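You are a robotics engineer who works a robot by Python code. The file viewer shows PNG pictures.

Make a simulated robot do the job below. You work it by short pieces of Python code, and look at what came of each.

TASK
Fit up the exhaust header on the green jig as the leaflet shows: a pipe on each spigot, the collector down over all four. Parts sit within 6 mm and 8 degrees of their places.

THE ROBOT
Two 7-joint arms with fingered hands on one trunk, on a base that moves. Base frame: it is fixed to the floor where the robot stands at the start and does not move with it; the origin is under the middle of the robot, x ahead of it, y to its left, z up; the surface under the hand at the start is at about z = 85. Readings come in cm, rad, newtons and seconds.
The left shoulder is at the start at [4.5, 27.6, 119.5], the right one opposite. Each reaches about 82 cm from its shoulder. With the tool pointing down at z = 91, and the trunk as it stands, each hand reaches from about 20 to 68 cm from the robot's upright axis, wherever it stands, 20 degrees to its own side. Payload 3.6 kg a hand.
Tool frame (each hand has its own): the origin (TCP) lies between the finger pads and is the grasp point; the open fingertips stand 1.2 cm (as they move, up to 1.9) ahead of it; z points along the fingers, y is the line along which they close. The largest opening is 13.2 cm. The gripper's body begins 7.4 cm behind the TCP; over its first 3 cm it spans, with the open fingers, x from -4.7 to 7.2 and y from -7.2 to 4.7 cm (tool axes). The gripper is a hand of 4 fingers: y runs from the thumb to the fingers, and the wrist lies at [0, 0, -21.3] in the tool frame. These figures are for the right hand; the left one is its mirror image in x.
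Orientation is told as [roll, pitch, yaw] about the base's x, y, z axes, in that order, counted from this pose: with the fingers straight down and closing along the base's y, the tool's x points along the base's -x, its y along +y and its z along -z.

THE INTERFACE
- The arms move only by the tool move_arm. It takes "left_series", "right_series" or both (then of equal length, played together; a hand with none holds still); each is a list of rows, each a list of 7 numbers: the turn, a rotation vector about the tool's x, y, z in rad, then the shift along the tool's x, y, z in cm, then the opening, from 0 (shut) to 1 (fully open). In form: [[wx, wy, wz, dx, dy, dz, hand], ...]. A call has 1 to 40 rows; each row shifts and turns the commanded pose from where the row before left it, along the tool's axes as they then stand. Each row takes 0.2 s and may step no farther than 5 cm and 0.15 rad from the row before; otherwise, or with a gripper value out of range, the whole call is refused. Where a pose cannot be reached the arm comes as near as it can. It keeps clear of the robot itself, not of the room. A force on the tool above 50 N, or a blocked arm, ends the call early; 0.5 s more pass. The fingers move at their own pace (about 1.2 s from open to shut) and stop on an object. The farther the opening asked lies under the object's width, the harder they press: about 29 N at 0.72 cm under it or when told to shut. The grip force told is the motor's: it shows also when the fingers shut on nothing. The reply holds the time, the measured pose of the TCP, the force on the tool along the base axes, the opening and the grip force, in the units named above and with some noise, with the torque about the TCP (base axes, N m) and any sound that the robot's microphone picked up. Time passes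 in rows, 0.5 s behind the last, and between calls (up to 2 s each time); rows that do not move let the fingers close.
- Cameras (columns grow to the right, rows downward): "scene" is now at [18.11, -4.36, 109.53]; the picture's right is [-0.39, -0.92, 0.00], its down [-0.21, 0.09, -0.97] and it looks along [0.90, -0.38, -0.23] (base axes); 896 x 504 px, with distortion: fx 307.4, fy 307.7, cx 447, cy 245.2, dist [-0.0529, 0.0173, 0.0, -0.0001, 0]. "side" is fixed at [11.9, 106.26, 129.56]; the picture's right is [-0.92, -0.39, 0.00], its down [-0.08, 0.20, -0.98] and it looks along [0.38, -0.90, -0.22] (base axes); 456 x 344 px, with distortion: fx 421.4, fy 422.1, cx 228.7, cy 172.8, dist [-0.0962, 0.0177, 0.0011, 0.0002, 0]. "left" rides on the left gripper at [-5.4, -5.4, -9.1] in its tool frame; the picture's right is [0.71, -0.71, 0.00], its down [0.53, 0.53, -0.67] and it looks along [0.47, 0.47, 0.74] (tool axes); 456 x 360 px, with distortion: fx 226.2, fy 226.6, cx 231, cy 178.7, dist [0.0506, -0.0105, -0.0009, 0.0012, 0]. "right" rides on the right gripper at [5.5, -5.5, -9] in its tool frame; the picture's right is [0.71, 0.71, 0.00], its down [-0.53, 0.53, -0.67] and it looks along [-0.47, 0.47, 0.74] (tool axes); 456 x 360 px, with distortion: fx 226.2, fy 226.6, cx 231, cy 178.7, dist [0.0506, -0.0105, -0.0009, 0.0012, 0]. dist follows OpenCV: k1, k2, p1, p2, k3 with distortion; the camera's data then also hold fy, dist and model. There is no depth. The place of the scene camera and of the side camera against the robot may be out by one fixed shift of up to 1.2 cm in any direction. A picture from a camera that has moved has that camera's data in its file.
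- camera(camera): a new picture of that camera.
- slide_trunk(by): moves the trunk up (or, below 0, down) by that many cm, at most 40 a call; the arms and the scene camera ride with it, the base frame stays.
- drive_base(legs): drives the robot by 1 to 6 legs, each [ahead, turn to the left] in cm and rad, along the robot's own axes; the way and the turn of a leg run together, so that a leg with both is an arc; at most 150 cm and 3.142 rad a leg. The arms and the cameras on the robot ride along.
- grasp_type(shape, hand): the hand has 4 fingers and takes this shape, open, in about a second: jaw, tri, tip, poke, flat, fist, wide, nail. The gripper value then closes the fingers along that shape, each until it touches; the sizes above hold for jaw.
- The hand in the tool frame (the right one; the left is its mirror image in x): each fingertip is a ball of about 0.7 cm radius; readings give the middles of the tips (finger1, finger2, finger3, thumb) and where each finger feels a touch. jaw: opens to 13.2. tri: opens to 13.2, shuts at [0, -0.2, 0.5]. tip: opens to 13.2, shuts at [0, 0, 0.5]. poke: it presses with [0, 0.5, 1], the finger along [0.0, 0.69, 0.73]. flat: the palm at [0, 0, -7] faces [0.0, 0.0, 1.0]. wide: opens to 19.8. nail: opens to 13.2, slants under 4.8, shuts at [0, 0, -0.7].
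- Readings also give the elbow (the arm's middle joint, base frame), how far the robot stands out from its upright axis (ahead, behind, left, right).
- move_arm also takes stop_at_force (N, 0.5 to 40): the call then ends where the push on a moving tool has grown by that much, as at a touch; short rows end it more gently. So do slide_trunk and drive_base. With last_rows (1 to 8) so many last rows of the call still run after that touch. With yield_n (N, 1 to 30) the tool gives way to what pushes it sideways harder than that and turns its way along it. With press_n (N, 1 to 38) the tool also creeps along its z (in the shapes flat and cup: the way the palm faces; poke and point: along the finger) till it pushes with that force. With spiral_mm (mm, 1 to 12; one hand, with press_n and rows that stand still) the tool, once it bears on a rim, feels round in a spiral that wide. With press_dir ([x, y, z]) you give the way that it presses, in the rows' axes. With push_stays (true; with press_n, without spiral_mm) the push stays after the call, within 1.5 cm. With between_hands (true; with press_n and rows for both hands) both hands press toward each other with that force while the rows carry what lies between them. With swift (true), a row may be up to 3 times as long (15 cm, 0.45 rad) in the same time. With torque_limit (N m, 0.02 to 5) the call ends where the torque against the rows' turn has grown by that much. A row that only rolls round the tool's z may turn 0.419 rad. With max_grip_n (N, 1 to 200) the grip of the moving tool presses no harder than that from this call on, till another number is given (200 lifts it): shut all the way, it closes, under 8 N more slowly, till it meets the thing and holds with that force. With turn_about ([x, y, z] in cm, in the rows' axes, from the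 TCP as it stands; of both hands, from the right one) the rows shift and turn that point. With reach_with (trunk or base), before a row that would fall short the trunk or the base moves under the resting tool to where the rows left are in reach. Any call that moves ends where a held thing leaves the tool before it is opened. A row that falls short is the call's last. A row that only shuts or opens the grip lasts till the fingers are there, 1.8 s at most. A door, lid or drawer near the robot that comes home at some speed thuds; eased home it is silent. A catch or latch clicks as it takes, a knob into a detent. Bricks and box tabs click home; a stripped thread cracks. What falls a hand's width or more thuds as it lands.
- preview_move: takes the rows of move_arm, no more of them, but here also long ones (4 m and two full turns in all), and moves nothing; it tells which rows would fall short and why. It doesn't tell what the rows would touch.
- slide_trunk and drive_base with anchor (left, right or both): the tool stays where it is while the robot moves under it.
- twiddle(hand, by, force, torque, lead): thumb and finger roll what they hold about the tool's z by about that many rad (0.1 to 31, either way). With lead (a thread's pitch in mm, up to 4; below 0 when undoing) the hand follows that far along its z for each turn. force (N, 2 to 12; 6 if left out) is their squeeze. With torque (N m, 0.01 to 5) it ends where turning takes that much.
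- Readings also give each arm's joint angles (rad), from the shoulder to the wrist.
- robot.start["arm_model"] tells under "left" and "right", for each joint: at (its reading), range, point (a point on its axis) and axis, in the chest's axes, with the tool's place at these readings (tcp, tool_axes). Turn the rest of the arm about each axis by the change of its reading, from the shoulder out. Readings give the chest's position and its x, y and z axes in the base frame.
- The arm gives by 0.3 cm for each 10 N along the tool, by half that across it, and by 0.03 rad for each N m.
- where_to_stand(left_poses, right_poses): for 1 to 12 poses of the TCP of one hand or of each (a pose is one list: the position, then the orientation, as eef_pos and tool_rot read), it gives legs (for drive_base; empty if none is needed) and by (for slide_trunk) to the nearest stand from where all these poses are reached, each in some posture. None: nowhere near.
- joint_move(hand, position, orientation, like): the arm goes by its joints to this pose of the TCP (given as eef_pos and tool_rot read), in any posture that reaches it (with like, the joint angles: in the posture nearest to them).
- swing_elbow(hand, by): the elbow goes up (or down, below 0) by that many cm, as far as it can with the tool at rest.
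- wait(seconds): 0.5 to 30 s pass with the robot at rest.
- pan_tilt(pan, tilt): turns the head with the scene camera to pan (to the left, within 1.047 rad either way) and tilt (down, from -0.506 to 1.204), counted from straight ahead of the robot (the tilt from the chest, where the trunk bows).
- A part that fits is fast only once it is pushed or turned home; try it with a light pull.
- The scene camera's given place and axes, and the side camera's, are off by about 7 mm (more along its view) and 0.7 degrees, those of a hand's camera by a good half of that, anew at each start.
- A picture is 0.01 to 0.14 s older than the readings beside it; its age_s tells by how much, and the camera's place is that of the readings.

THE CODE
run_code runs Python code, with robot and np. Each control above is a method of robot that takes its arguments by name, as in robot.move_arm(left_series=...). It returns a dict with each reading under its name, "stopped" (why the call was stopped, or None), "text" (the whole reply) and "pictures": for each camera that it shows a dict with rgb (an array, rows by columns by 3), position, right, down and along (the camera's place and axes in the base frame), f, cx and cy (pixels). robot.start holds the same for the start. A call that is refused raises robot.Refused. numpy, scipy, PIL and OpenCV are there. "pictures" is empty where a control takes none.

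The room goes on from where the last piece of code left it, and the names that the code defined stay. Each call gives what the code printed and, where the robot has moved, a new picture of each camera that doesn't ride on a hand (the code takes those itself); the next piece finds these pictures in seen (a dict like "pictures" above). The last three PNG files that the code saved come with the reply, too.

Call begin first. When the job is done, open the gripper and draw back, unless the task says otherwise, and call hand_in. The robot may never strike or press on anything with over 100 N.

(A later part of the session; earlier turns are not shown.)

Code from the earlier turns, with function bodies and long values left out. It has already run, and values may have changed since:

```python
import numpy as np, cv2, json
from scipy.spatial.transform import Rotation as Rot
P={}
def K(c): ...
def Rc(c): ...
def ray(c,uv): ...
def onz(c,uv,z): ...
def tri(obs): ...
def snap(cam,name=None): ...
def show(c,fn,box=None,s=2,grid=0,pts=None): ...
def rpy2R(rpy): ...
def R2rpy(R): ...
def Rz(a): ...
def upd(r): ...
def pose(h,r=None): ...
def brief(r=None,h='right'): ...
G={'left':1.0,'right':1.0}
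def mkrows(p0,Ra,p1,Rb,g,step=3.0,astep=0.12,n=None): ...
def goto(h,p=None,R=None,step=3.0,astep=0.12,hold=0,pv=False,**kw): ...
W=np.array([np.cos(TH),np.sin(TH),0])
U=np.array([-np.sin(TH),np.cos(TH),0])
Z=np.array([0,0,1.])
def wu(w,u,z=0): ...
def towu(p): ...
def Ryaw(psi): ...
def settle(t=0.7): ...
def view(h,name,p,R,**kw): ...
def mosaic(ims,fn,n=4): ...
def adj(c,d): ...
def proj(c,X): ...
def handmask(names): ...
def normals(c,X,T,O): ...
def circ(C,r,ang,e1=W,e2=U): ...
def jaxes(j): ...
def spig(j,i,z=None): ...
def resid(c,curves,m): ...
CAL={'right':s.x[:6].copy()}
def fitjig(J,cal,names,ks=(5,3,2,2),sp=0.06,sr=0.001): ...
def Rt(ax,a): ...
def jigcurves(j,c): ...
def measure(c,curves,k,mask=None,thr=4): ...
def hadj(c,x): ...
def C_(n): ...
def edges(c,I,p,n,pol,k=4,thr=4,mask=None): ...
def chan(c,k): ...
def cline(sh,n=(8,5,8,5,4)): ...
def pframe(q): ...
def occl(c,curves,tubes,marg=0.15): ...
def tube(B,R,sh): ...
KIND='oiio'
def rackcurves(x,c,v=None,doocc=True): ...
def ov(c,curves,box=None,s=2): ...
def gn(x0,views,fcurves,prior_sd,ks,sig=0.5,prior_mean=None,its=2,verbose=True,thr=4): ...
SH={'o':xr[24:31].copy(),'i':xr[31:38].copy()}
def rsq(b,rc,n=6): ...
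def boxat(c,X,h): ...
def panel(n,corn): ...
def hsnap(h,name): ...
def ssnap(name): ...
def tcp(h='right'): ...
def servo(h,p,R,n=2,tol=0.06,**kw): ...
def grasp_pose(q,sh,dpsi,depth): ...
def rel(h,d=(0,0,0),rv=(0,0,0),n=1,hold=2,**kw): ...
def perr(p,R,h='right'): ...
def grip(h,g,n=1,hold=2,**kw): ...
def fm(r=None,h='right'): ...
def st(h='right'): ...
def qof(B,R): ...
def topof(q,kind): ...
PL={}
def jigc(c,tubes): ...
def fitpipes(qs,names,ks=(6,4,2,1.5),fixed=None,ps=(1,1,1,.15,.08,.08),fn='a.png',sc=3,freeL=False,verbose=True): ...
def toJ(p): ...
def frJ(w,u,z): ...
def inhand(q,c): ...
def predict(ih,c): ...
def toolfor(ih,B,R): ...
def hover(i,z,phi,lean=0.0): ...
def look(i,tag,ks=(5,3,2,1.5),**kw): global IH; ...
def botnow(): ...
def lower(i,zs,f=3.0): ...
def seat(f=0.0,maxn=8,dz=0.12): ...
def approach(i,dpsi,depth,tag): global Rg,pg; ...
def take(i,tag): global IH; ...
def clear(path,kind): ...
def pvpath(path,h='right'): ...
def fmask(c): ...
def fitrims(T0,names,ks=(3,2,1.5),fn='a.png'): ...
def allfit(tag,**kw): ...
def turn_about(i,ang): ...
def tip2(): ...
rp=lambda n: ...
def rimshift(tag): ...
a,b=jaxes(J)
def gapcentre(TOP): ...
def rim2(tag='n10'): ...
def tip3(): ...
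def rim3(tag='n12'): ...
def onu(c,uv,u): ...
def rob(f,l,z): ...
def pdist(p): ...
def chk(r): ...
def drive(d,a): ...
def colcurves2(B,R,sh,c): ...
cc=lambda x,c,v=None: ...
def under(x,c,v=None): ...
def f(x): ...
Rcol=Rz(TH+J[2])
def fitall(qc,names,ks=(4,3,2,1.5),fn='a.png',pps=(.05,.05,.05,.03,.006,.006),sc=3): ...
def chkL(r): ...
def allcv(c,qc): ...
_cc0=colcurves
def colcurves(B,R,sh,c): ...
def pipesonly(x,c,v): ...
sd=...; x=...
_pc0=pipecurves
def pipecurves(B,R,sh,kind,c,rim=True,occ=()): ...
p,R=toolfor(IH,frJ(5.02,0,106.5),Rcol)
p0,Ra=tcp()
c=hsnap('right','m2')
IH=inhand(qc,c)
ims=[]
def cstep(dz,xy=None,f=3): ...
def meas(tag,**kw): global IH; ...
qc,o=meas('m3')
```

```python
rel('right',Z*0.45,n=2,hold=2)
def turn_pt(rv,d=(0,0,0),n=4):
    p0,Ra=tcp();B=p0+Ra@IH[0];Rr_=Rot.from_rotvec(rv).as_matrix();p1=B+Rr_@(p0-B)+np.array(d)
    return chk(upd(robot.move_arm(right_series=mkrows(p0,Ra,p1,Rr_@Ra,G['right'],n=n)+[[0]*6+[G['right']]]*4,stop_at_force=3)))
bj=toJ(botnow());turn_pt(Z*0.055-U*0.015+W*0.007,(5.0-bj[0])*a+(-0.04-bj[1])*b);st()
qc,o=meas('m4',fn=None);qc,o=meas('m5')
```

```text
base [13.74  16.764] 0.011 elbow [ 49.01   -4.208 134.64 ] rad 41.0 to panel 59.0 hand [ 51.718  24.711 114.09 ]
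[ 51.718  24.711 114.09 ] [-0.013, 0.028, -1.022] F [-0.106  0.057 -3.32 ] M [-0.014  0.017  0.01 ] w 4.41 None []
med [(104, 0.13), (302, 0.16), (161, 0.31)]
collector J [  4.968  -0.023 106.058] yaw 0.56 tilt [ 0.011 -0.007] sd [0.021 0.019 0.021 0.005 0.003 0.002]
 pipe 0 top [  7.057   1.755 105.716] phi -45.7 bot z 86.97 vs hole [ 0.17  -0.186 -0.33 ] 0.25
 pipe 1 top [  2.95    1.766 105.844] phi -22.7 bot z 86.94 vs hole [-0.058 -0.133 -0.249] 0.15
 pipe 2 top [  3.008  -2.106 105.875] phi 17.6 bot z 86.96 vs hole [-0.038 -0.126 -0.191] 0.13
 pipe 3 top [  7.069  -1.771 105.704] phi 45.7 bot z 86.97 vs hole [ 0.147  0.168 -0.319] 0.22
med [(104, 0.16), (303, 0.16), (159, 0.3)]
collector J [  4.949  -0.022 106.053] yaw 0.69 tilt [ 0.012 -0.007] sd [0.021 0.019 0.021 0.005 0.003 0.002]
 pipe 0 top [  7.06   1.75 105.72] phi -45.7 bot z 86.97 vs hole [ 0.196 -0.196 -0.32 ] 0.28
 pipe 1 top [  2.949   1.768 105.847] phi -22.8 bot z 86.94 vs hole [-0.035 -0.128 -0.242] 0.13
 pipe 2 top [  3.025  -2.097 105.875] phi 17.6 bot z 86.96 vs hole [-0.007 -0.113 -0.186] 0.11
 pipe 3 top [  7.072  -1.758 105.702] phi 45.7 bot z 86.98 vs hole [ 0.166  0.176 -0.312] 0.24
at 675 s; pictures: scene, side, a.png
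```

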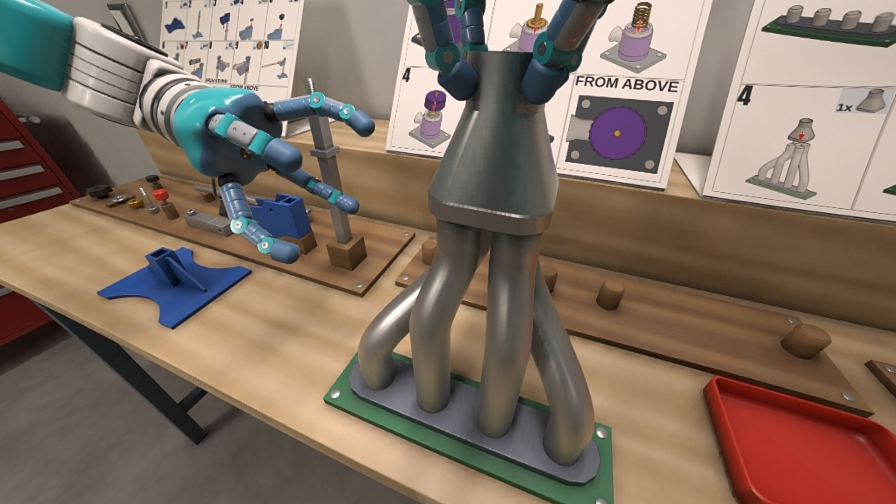

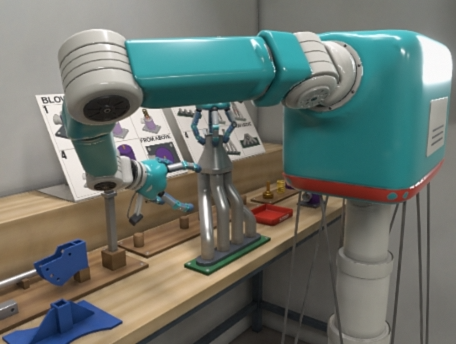

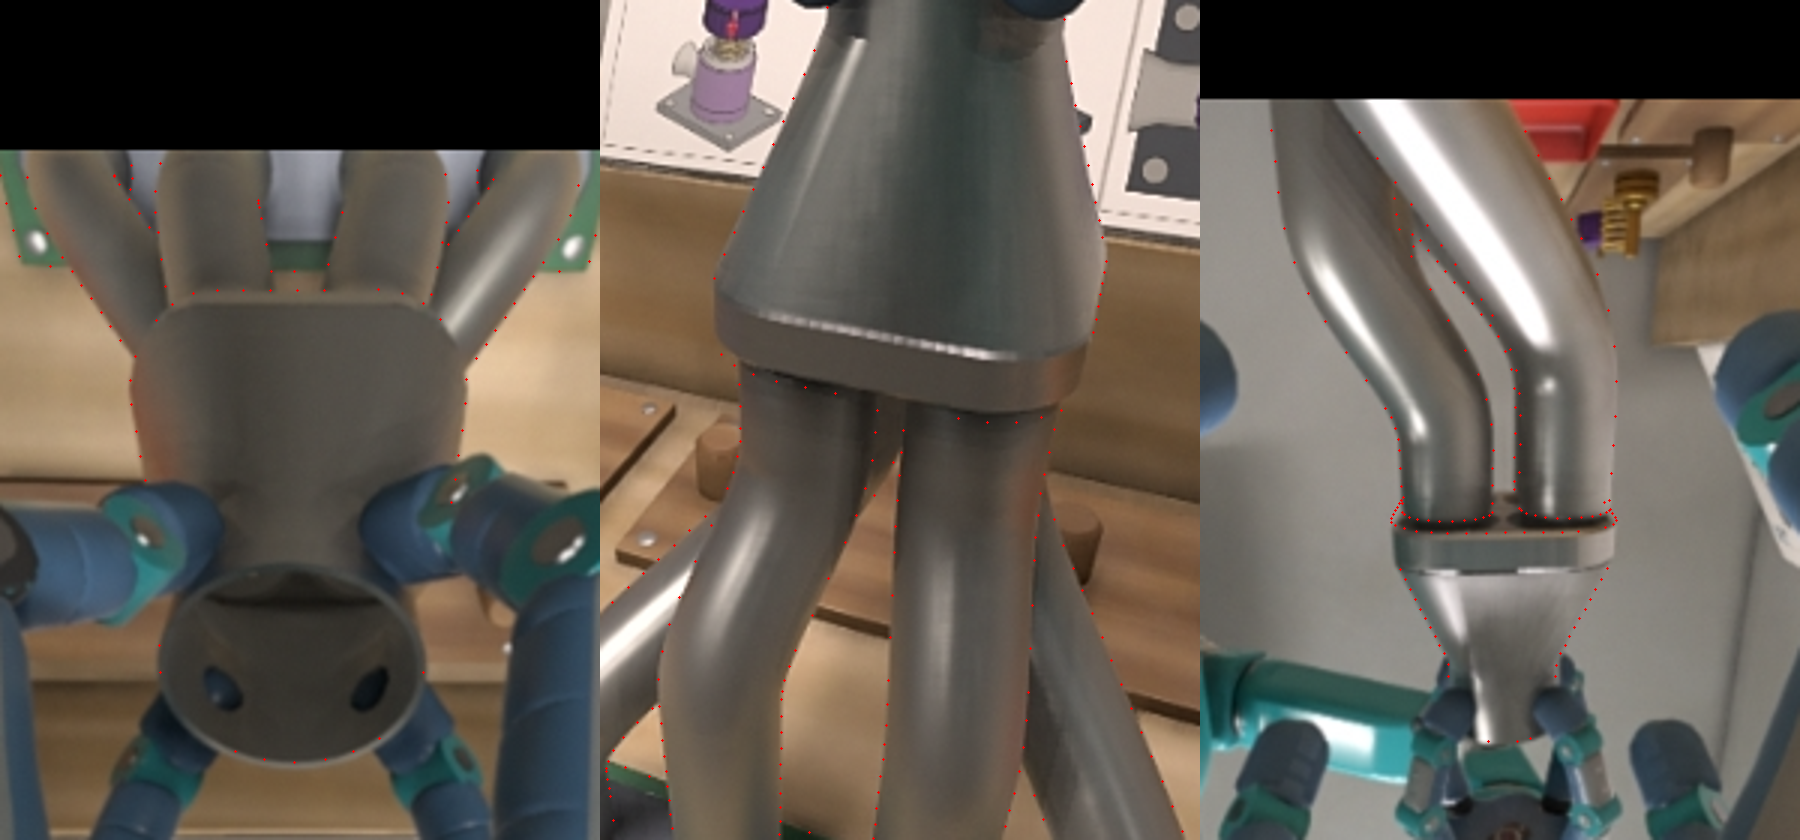

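```python
rel('right',0.08*a-0.03*b,hold=2)
ims=[]
for k in range(14):
    r=cstep(0.15,None,f=4)
    if r['stopped'] or fm()[2]>1.0: break
mosaic(ims[-8:],'b.png',4)
qc,o=meas('m6')
```

```text
bot [  4.944   0.08  105.928] [ 51.658  24.882 113.86 ] [-0.013, 0.028, -1.022] F [-0.124  0.002 -2.76 ] M [-0.019 -0.005  0.   ] w 4.41 None []
bot [  4.904   0.044 105.815] [ 51.647  24.839 113.85 ] [-0.015, 0.029, -1.014] F [-0.049 -0.227 -2.69 ] M [0. 0. 0.] w 4.41 None []
bot [  4.916   0.017 105.77 ] [ 51.662  24.821 113.81 ] [-0.015, 0.029, -1.014] F [-0.231  0.151 -1.88 ] M [ 0.034 -0.013  0.   ] w 4.41 None []
bot [  5.033  -0.09  105.71 ] [ 51.789  24.718 113.74 ] [-0.013, 0.029, -1.014] F [-0.145 -0.26  -0.22 ] M [ 0.027 -0.117  0.02 ] w 4.44 None []
bot [  5.119   0.061 105.675] [ 51.89   24.813 113.7  ] [-0.012, 0.026, -1.014] F [-0.605 -0.706  1.6  ] M [ 0.015 -0.109  0.02 ] w 4.44 None []
med [(107, 0.2), (295, 0.16), (137, 0.24)]
collector J [  5.163   0.054 105.692] yaw 1.26 tilt [-0.003 -0.01 ] sd [0.022 0.02  0.022 0.006 0.003 0.002]
 pipe 0 top [  7.325   1.867 105.63 ] phi -44.5 bot z 86.95 vs hole [ 0.262 -0.176 -0.087] 0.32
 pipe 1 top [  3.147   1.778 105.809] phi -22.7 bot z 86.93 vs hole [-0.037 -0.172  0.106] 0.18
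 pipe 2 top [  3.077  -1.984 105.856] phi 17.9 bot z 86.96 vs hole [-0.19 -0.05  0.19] 0.2
 pipe 3 top [  7.102  -1.75  105.686] phi 45.7 bot z 86.97 vs hole [-0.041  0.093  0.005] 0.1
at 686 s; pictures: scene, side, b.png, a.png
```

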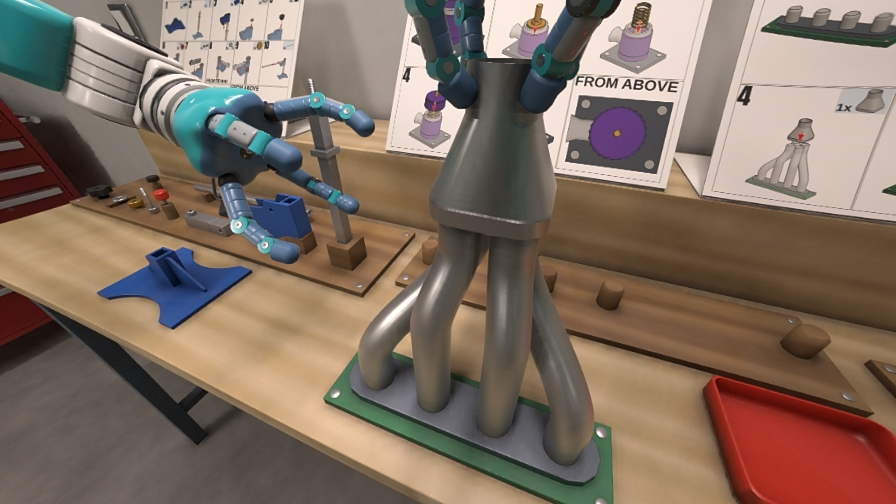

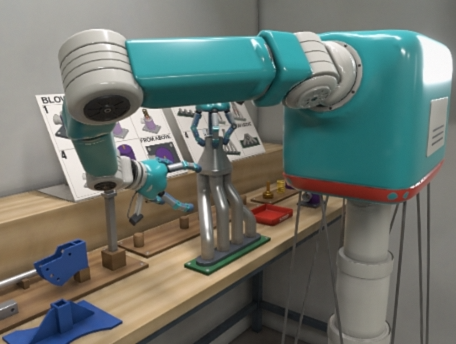

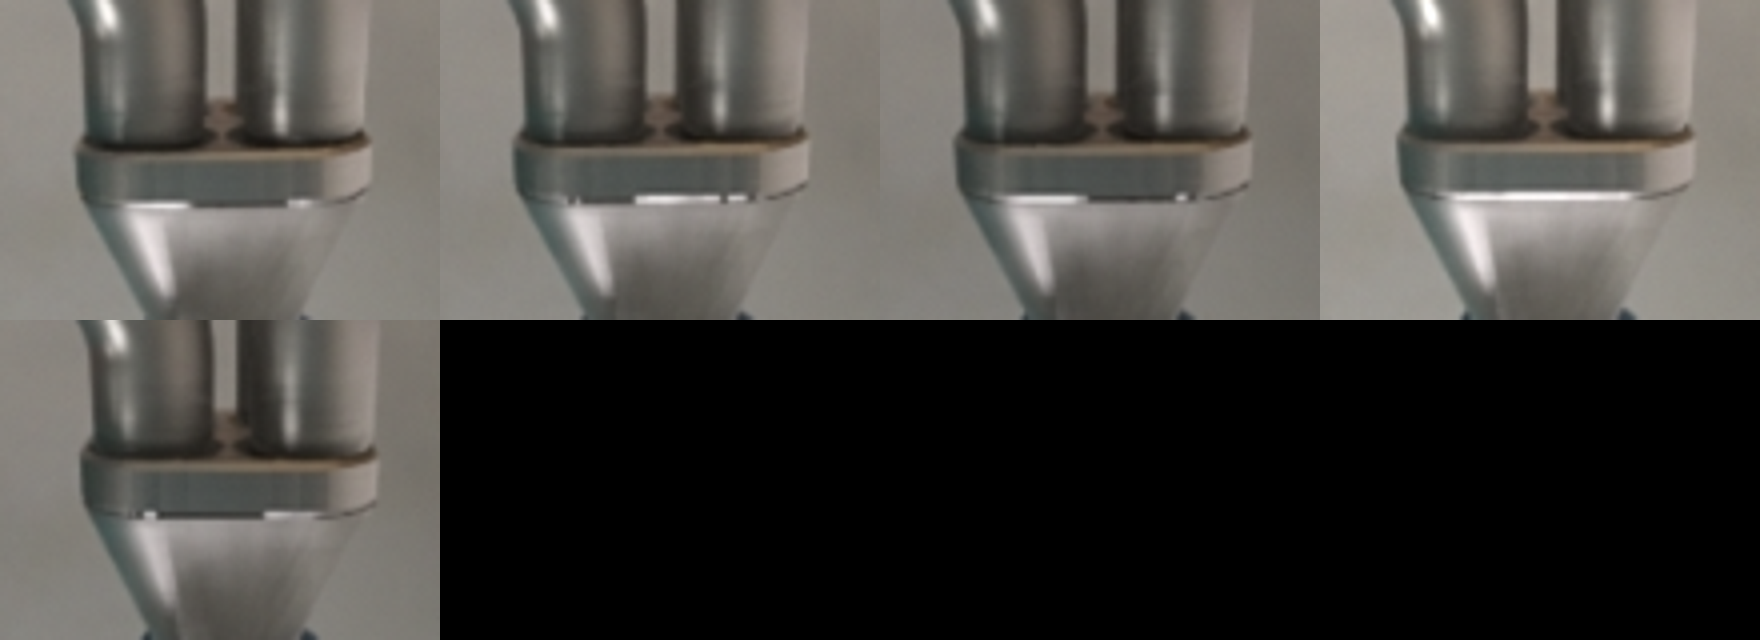

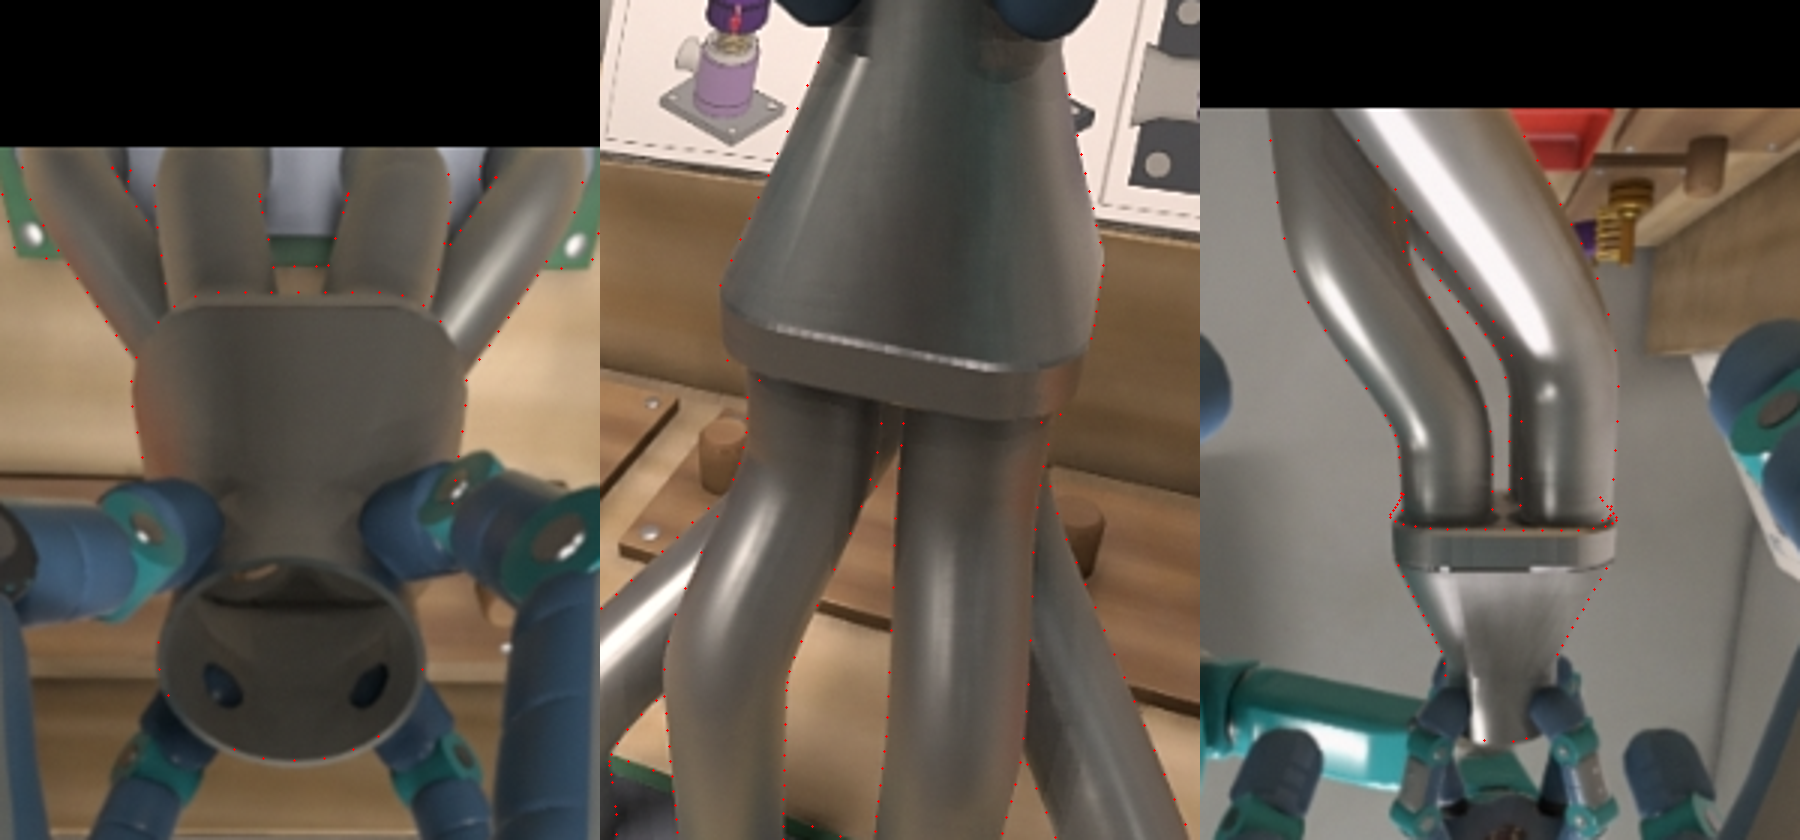

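```python
PL.update(o)
for k in range(3):
    r=rel('right',Z*0.15,hold=4);print('bot',toJ(botnow()),end=' ');st()
    if fm()[2]<-2.4: break
qc,o=meas('m7');PL.update(o)
show(P['m7l'],'b.png',(180,95,290,185),10);
```

```text
bot [  5.075  -0.036 105.84 ] [ 51.804  24.742 113.84 ] [-0.015, 0.028, -1.016] F [-0.191 -0.281 -1.18 ] M [ 0.011 -0.049 -0.01 ] w 4.44 None []
bot [  5.113  -0.035 105.885] [ 51.818  24.724 113.88 ] [-0.013, 0.028, -1.015] F [-0.344  0.197 -2.67 ] M [ 0.012 -0.007 -0.01 ] w 4.44 None []
med [(108, 0.22), (305, 0.17), (144, 0.36)]
collector J [  5.092  -0.033 105.798] yaw 0.94 tilt [ 0.019 -0.011] sd [0.022 0.019 0.022 0.005 0.003 0.002]
 pipe 0 top [  7.26    1.789 105.652] phi -44.9 bot z 86.98 vs hole [ 0.26  -0.155 -0.124] 0.3
 pipe 1 top [  3.005   1.805 105.809] phi -22.8 bot z 86.91 vs hole [-0.116 -0.069 -0.05 ] 0.13
 pipe 2 top [  3.052  -2.086 105.862] phi 17.8 bot z 86.96 vs hole [-0.134 -0.079  0.046] 0.16
 pipe 3 top [  7.139  -1.758 105.675] phi 45.7 bot z 86.97 vs hole [ 0.08   0.181 -0.066] 0.2
at 689 s; pictures: scene, side, a.png, b.png
```

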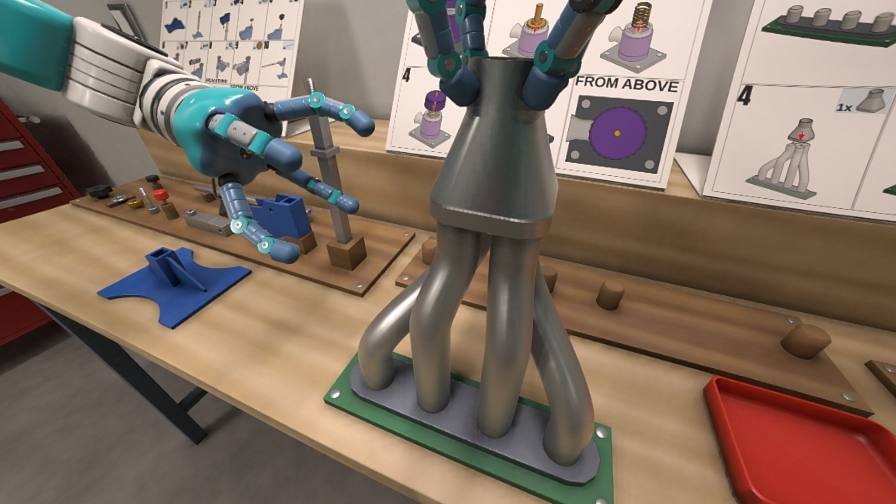

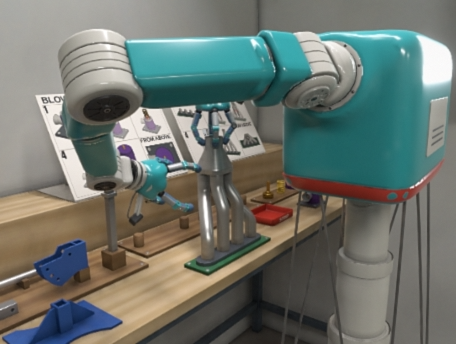

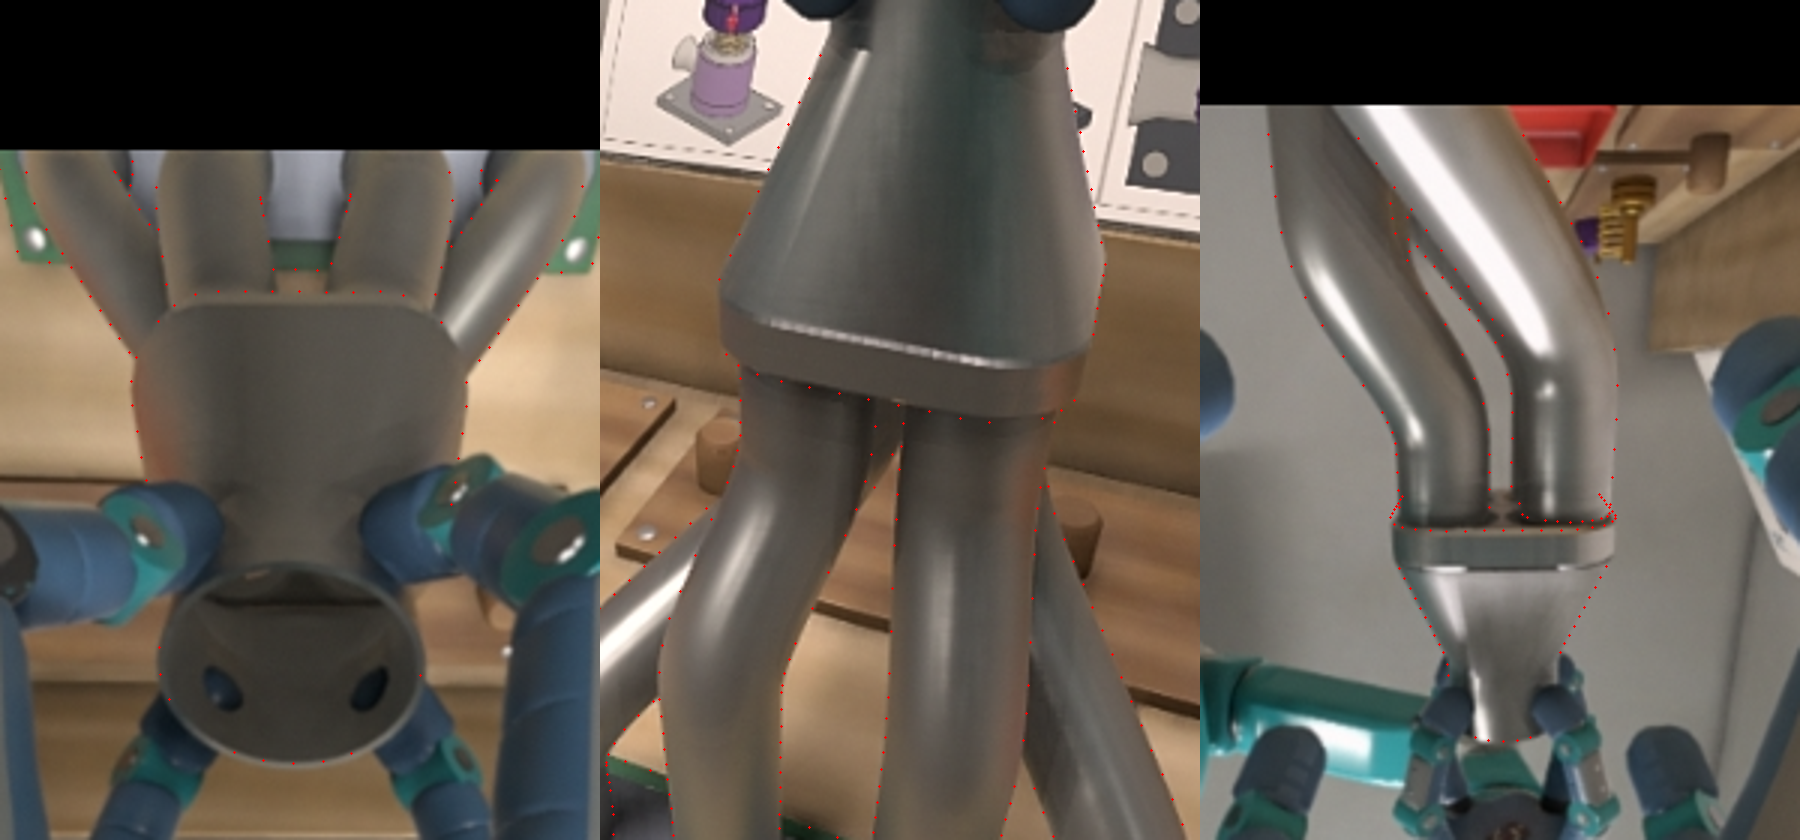

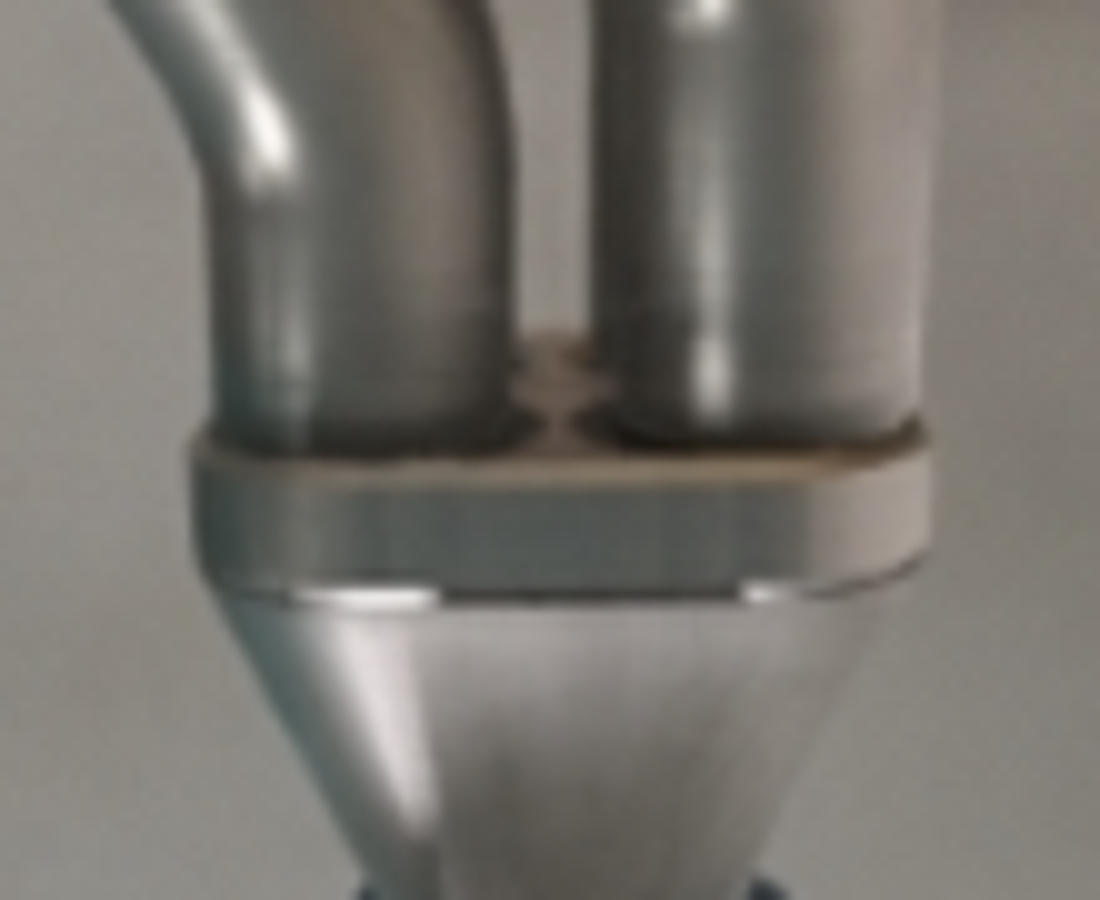

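```python
settle(1.0);st()
qc,o=meas('m8')
from PIL import Image
Image.fromarray(P['m8s']['rgb']).save('/tmp/a.png')
Image.fromarray(P['m8']['rgb']).resize((912,720),Image.LANCZOS).save('/tmp/b.png')
Image.fromarray(P['m8l']['rgb'][::-1,::-1]).resize((912,720),Image.LANCZOS).save('/tmp/c.png')
```

```text
[ 51.818  24.724 113.88 ] [-0.013, 0.028, -1.015] F [-0.108  0.108 -2.87 ] M [0.003 0.031 0.   ] w 4.44 None []
med [(104, 0.23), (297, 0.16), (145, 0.33)]
collector J [  5.064  -0.039 105.79 ] yaw 1.06 tilt [ 0.021 -0.01 ] sd [0.022 0.019 0.022 0.005 0.003 0.002]
 pipe 0 top [  7.254   1.771 105.669] phi -44.8 bot z 87.0 vs hole [ 0.285 -0.172 -0.094] 0.33
 pipe 1 top [  2.991   1.799 105.809] phi -22.9 bot z 86.91 vs hole [-0.099 -0.065 -0.042] 0.12
 pipe 2 top [  3.036  -2.09  105.867] phi 17.8 bot z 86.96 vs hole [-0.127 -0.073  0.055] 0.15
 pipe 3 top [  7.133  -1.744 105.686] phi 45.7 bot z 86.99 vs hole [ 0.098  0.196 -0.044] 0.22
at 690 s; pictures: scene, side, a.png, b.png, c.png
```

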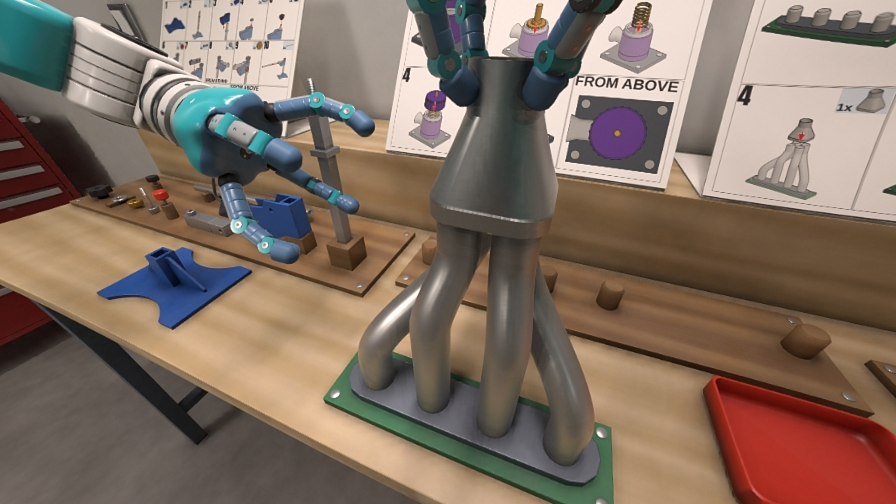

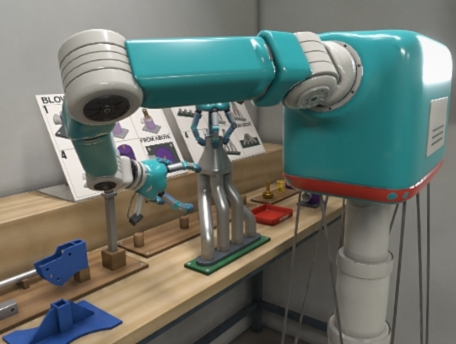

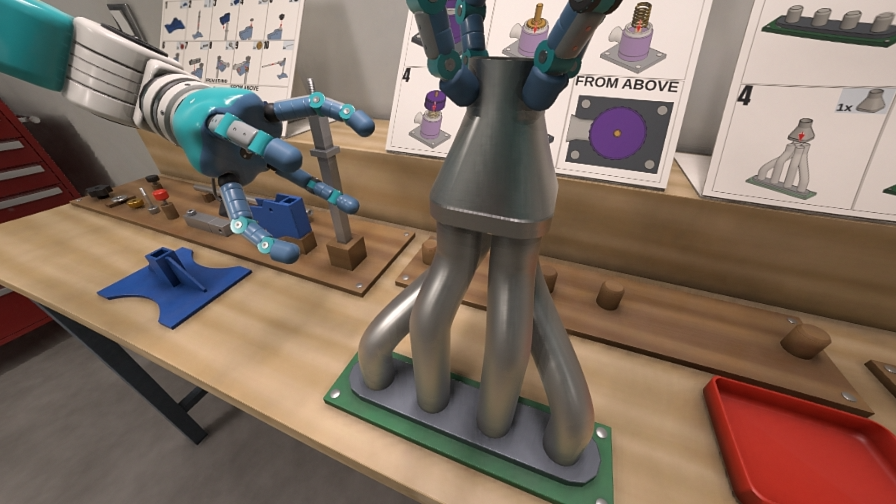

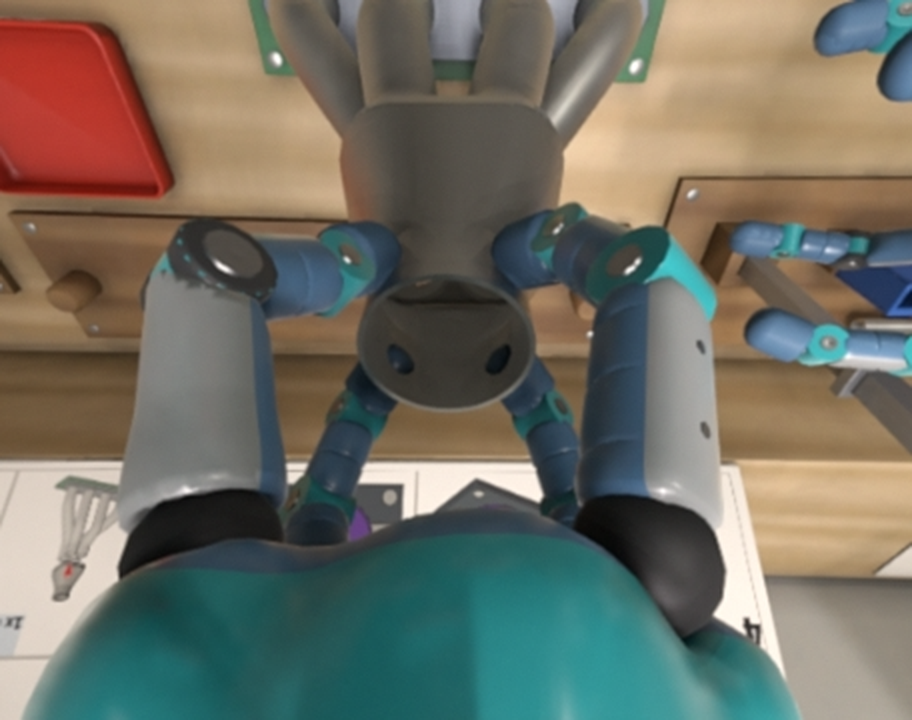

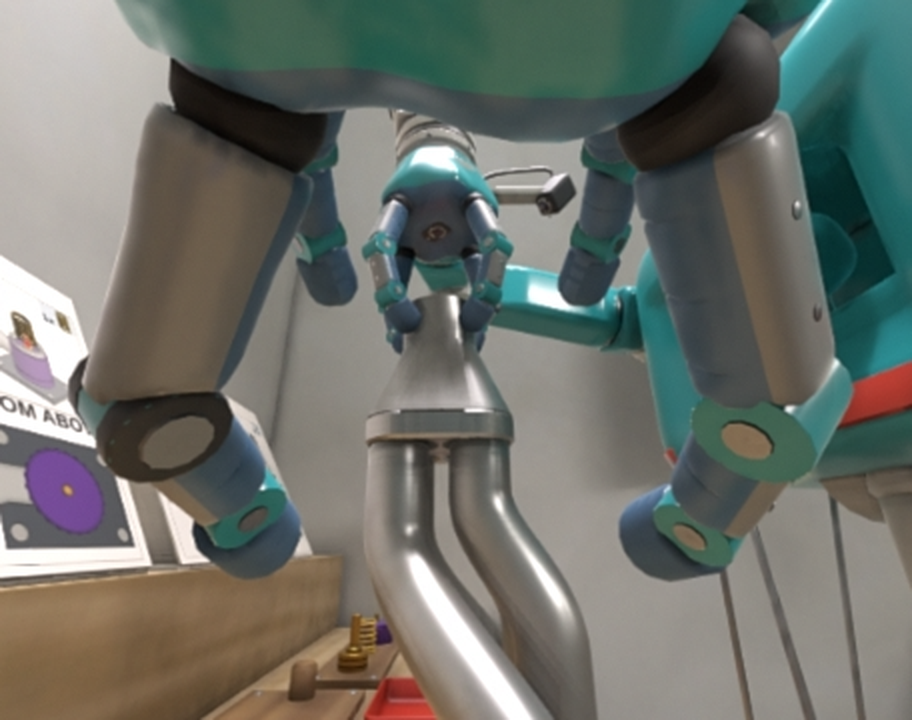

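```python
ims=[]
r=rel('right',0.25*Z,n=2,hold=3);st()
r=turn_pt(-0.065*U,(0,0,0),4);st()
qc,o=meas('m9')
```

```text
[ 51.742  24.655 113.99 ] [-0.013, 0.028, -1.015] F [ 0.11  -0.118 -2.53 ] M [ 0.022 -0.005  0.02 ] w 4.44 None []
base [13.74  16.764] 0.011 elbow [ 48.777  -4.18  135.12 ] rad 40.8 to panel 58.8 hand [ 51.238  24.568 114.04 ]
[ 51.238  24.568 114.04 ] [0.031, -0.022, -1.014] F [-0.12  -0.059 -3.08 ] M [-0.002  0.051  0.05 ] w 4.44 None []
med [(92, 0.22), (297, 0.16), (148, 0.26)]
collector J [  5.039  -0.072 105.988] yaw 0.46 tilt [-0.054 -0.011] sd [0.021 0.02  0.022 0.006 0.004 0.002]
 pipe 0 top [  7.137   1.744 105.728] phi -45.1 bot z 87.01 vs hole [ 0.156 -0.146 -0.395] 0.21
 pipe 1 top [  2.95    1.772 105.832] phi -22.8 bot z 86.92 vs hole [-0.14  -0.081 -0.068] 0.16
 pipe 2 top [  3.011  -2.099 105.867] phi 17.8 bot z 86.96 vs hole [-0.107 -0.071  0.012] 0.13
 pipe 3 top [  7.082  -1.746 105.703] phi 45.8 bot z 86.99 vs hole [ 0.072  0.245 -0.372] 0.26
at 693 s; pictures: scene, side, a.png
```

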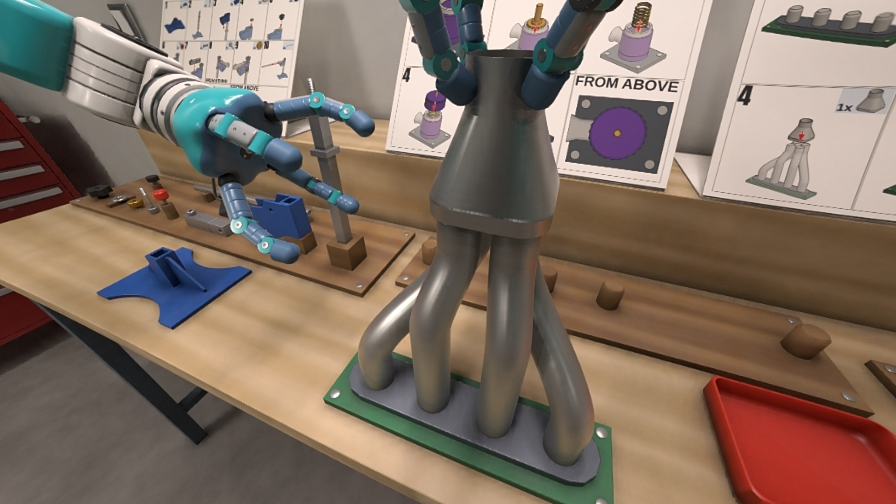

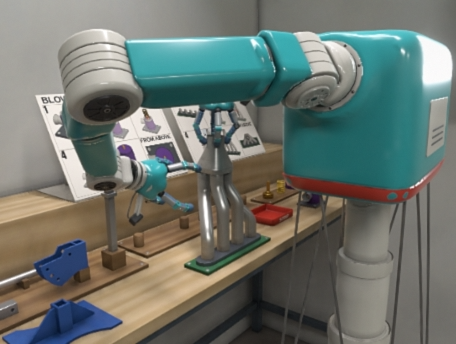

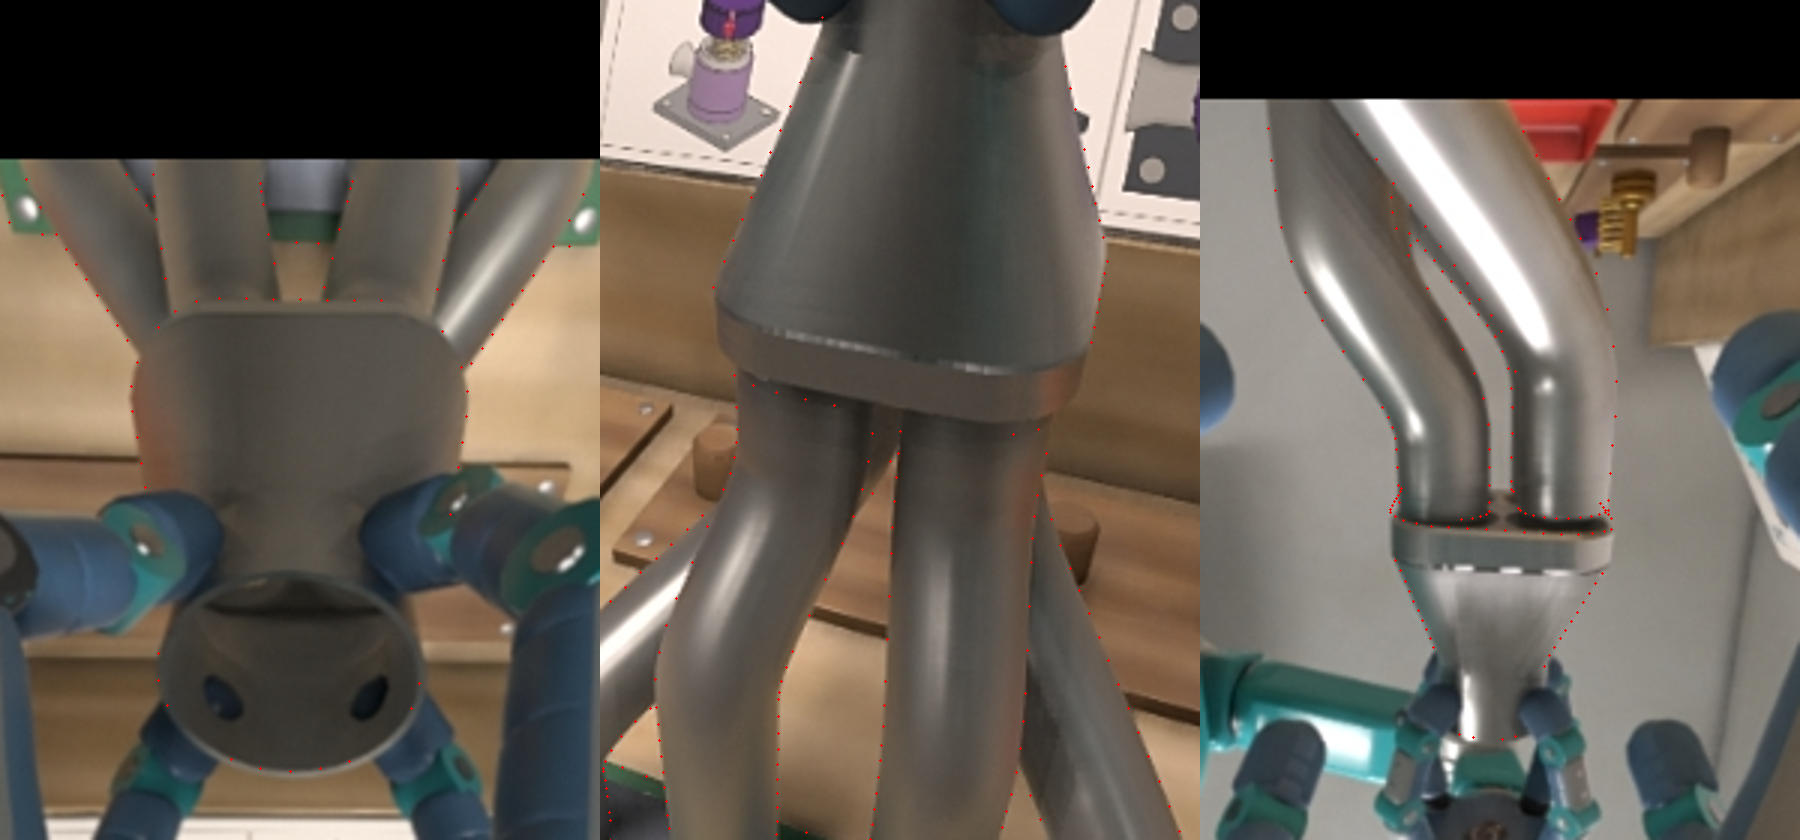

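```python
ims=[]
cstep(0.0,(4.97,-0.09),f=2)
for i in range(3):
    r=cstep(0.14,(4.97,-0.09),f=1.5)
    if r['stopped'] or fm()[2]>-1.8: break
qc,o=meas('m10')
mosaic(ims,'b.png',4)
```

```text
bot [  5.014  -0.057 105.948] [ 51.166  24.746 113.98 ] [0.031, -0.022, -1.014] F [ 0.1    0.013 -2.94 ] M [ 0.002 -0.01  -0.01 ] w 4.44 None []
bot [  5.005  -0.142 105.793] [ 51.123  24.49  113.86 ] [0.031, -0.022, -1.014] F [-0.176  0.092 -2.92 ] M [-0.026  0.025  0.   ] w 4.44 None []
bot [  5.15   -0.022 105.65 ] [ 51.285  24.589 113.69 ] [0.034, -0.021, -1.014] F [-0.261  0.062 -2.93 ] M [0.018 0.056 0.01 ] w 4.44 None []
bot [  4.948  -0.028 105.658] [ 50.919  24.658 113.74 ] [0.037, -0.022, -1.014] F [ 0.354  0.155 -2.68 ] M [0.029 0.007 0.   ] w 4.44 None []
med [(92, 0.27), (308, 0.18), (138, 0.33)]
collector J [  4.883  -0.11  105.632] yaw 1.34 tilt [-0.051 -0.006] sd [0.022 0.02  0.022 0.005 0.003 0.003]
 pipe 0 top [  7.174   1.793 105.696] phi -45.2 bot z 86.99 vs hole [ 0.394 -0.091 -0.068] 0.4
 pipe 1 top [  2.967   1.805 105.812] phi -22.8 bot z 86.9 vs hole [0.08  0.021 0.264] 0.08
 pipe 2 top [  3.015  -2.079 105.867] phi 17.7 bot z 86.96 vs hole [0.041 0.018 0.344] 0.04
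 pipe 3 top [  7.107  -1.752 105.695] phi 45.8 bot z 86.99 vs hole [ 0.246  0.247 -0.04 ] 0.35
at 701 s; pictures: scene, side, a.png, b.png
```

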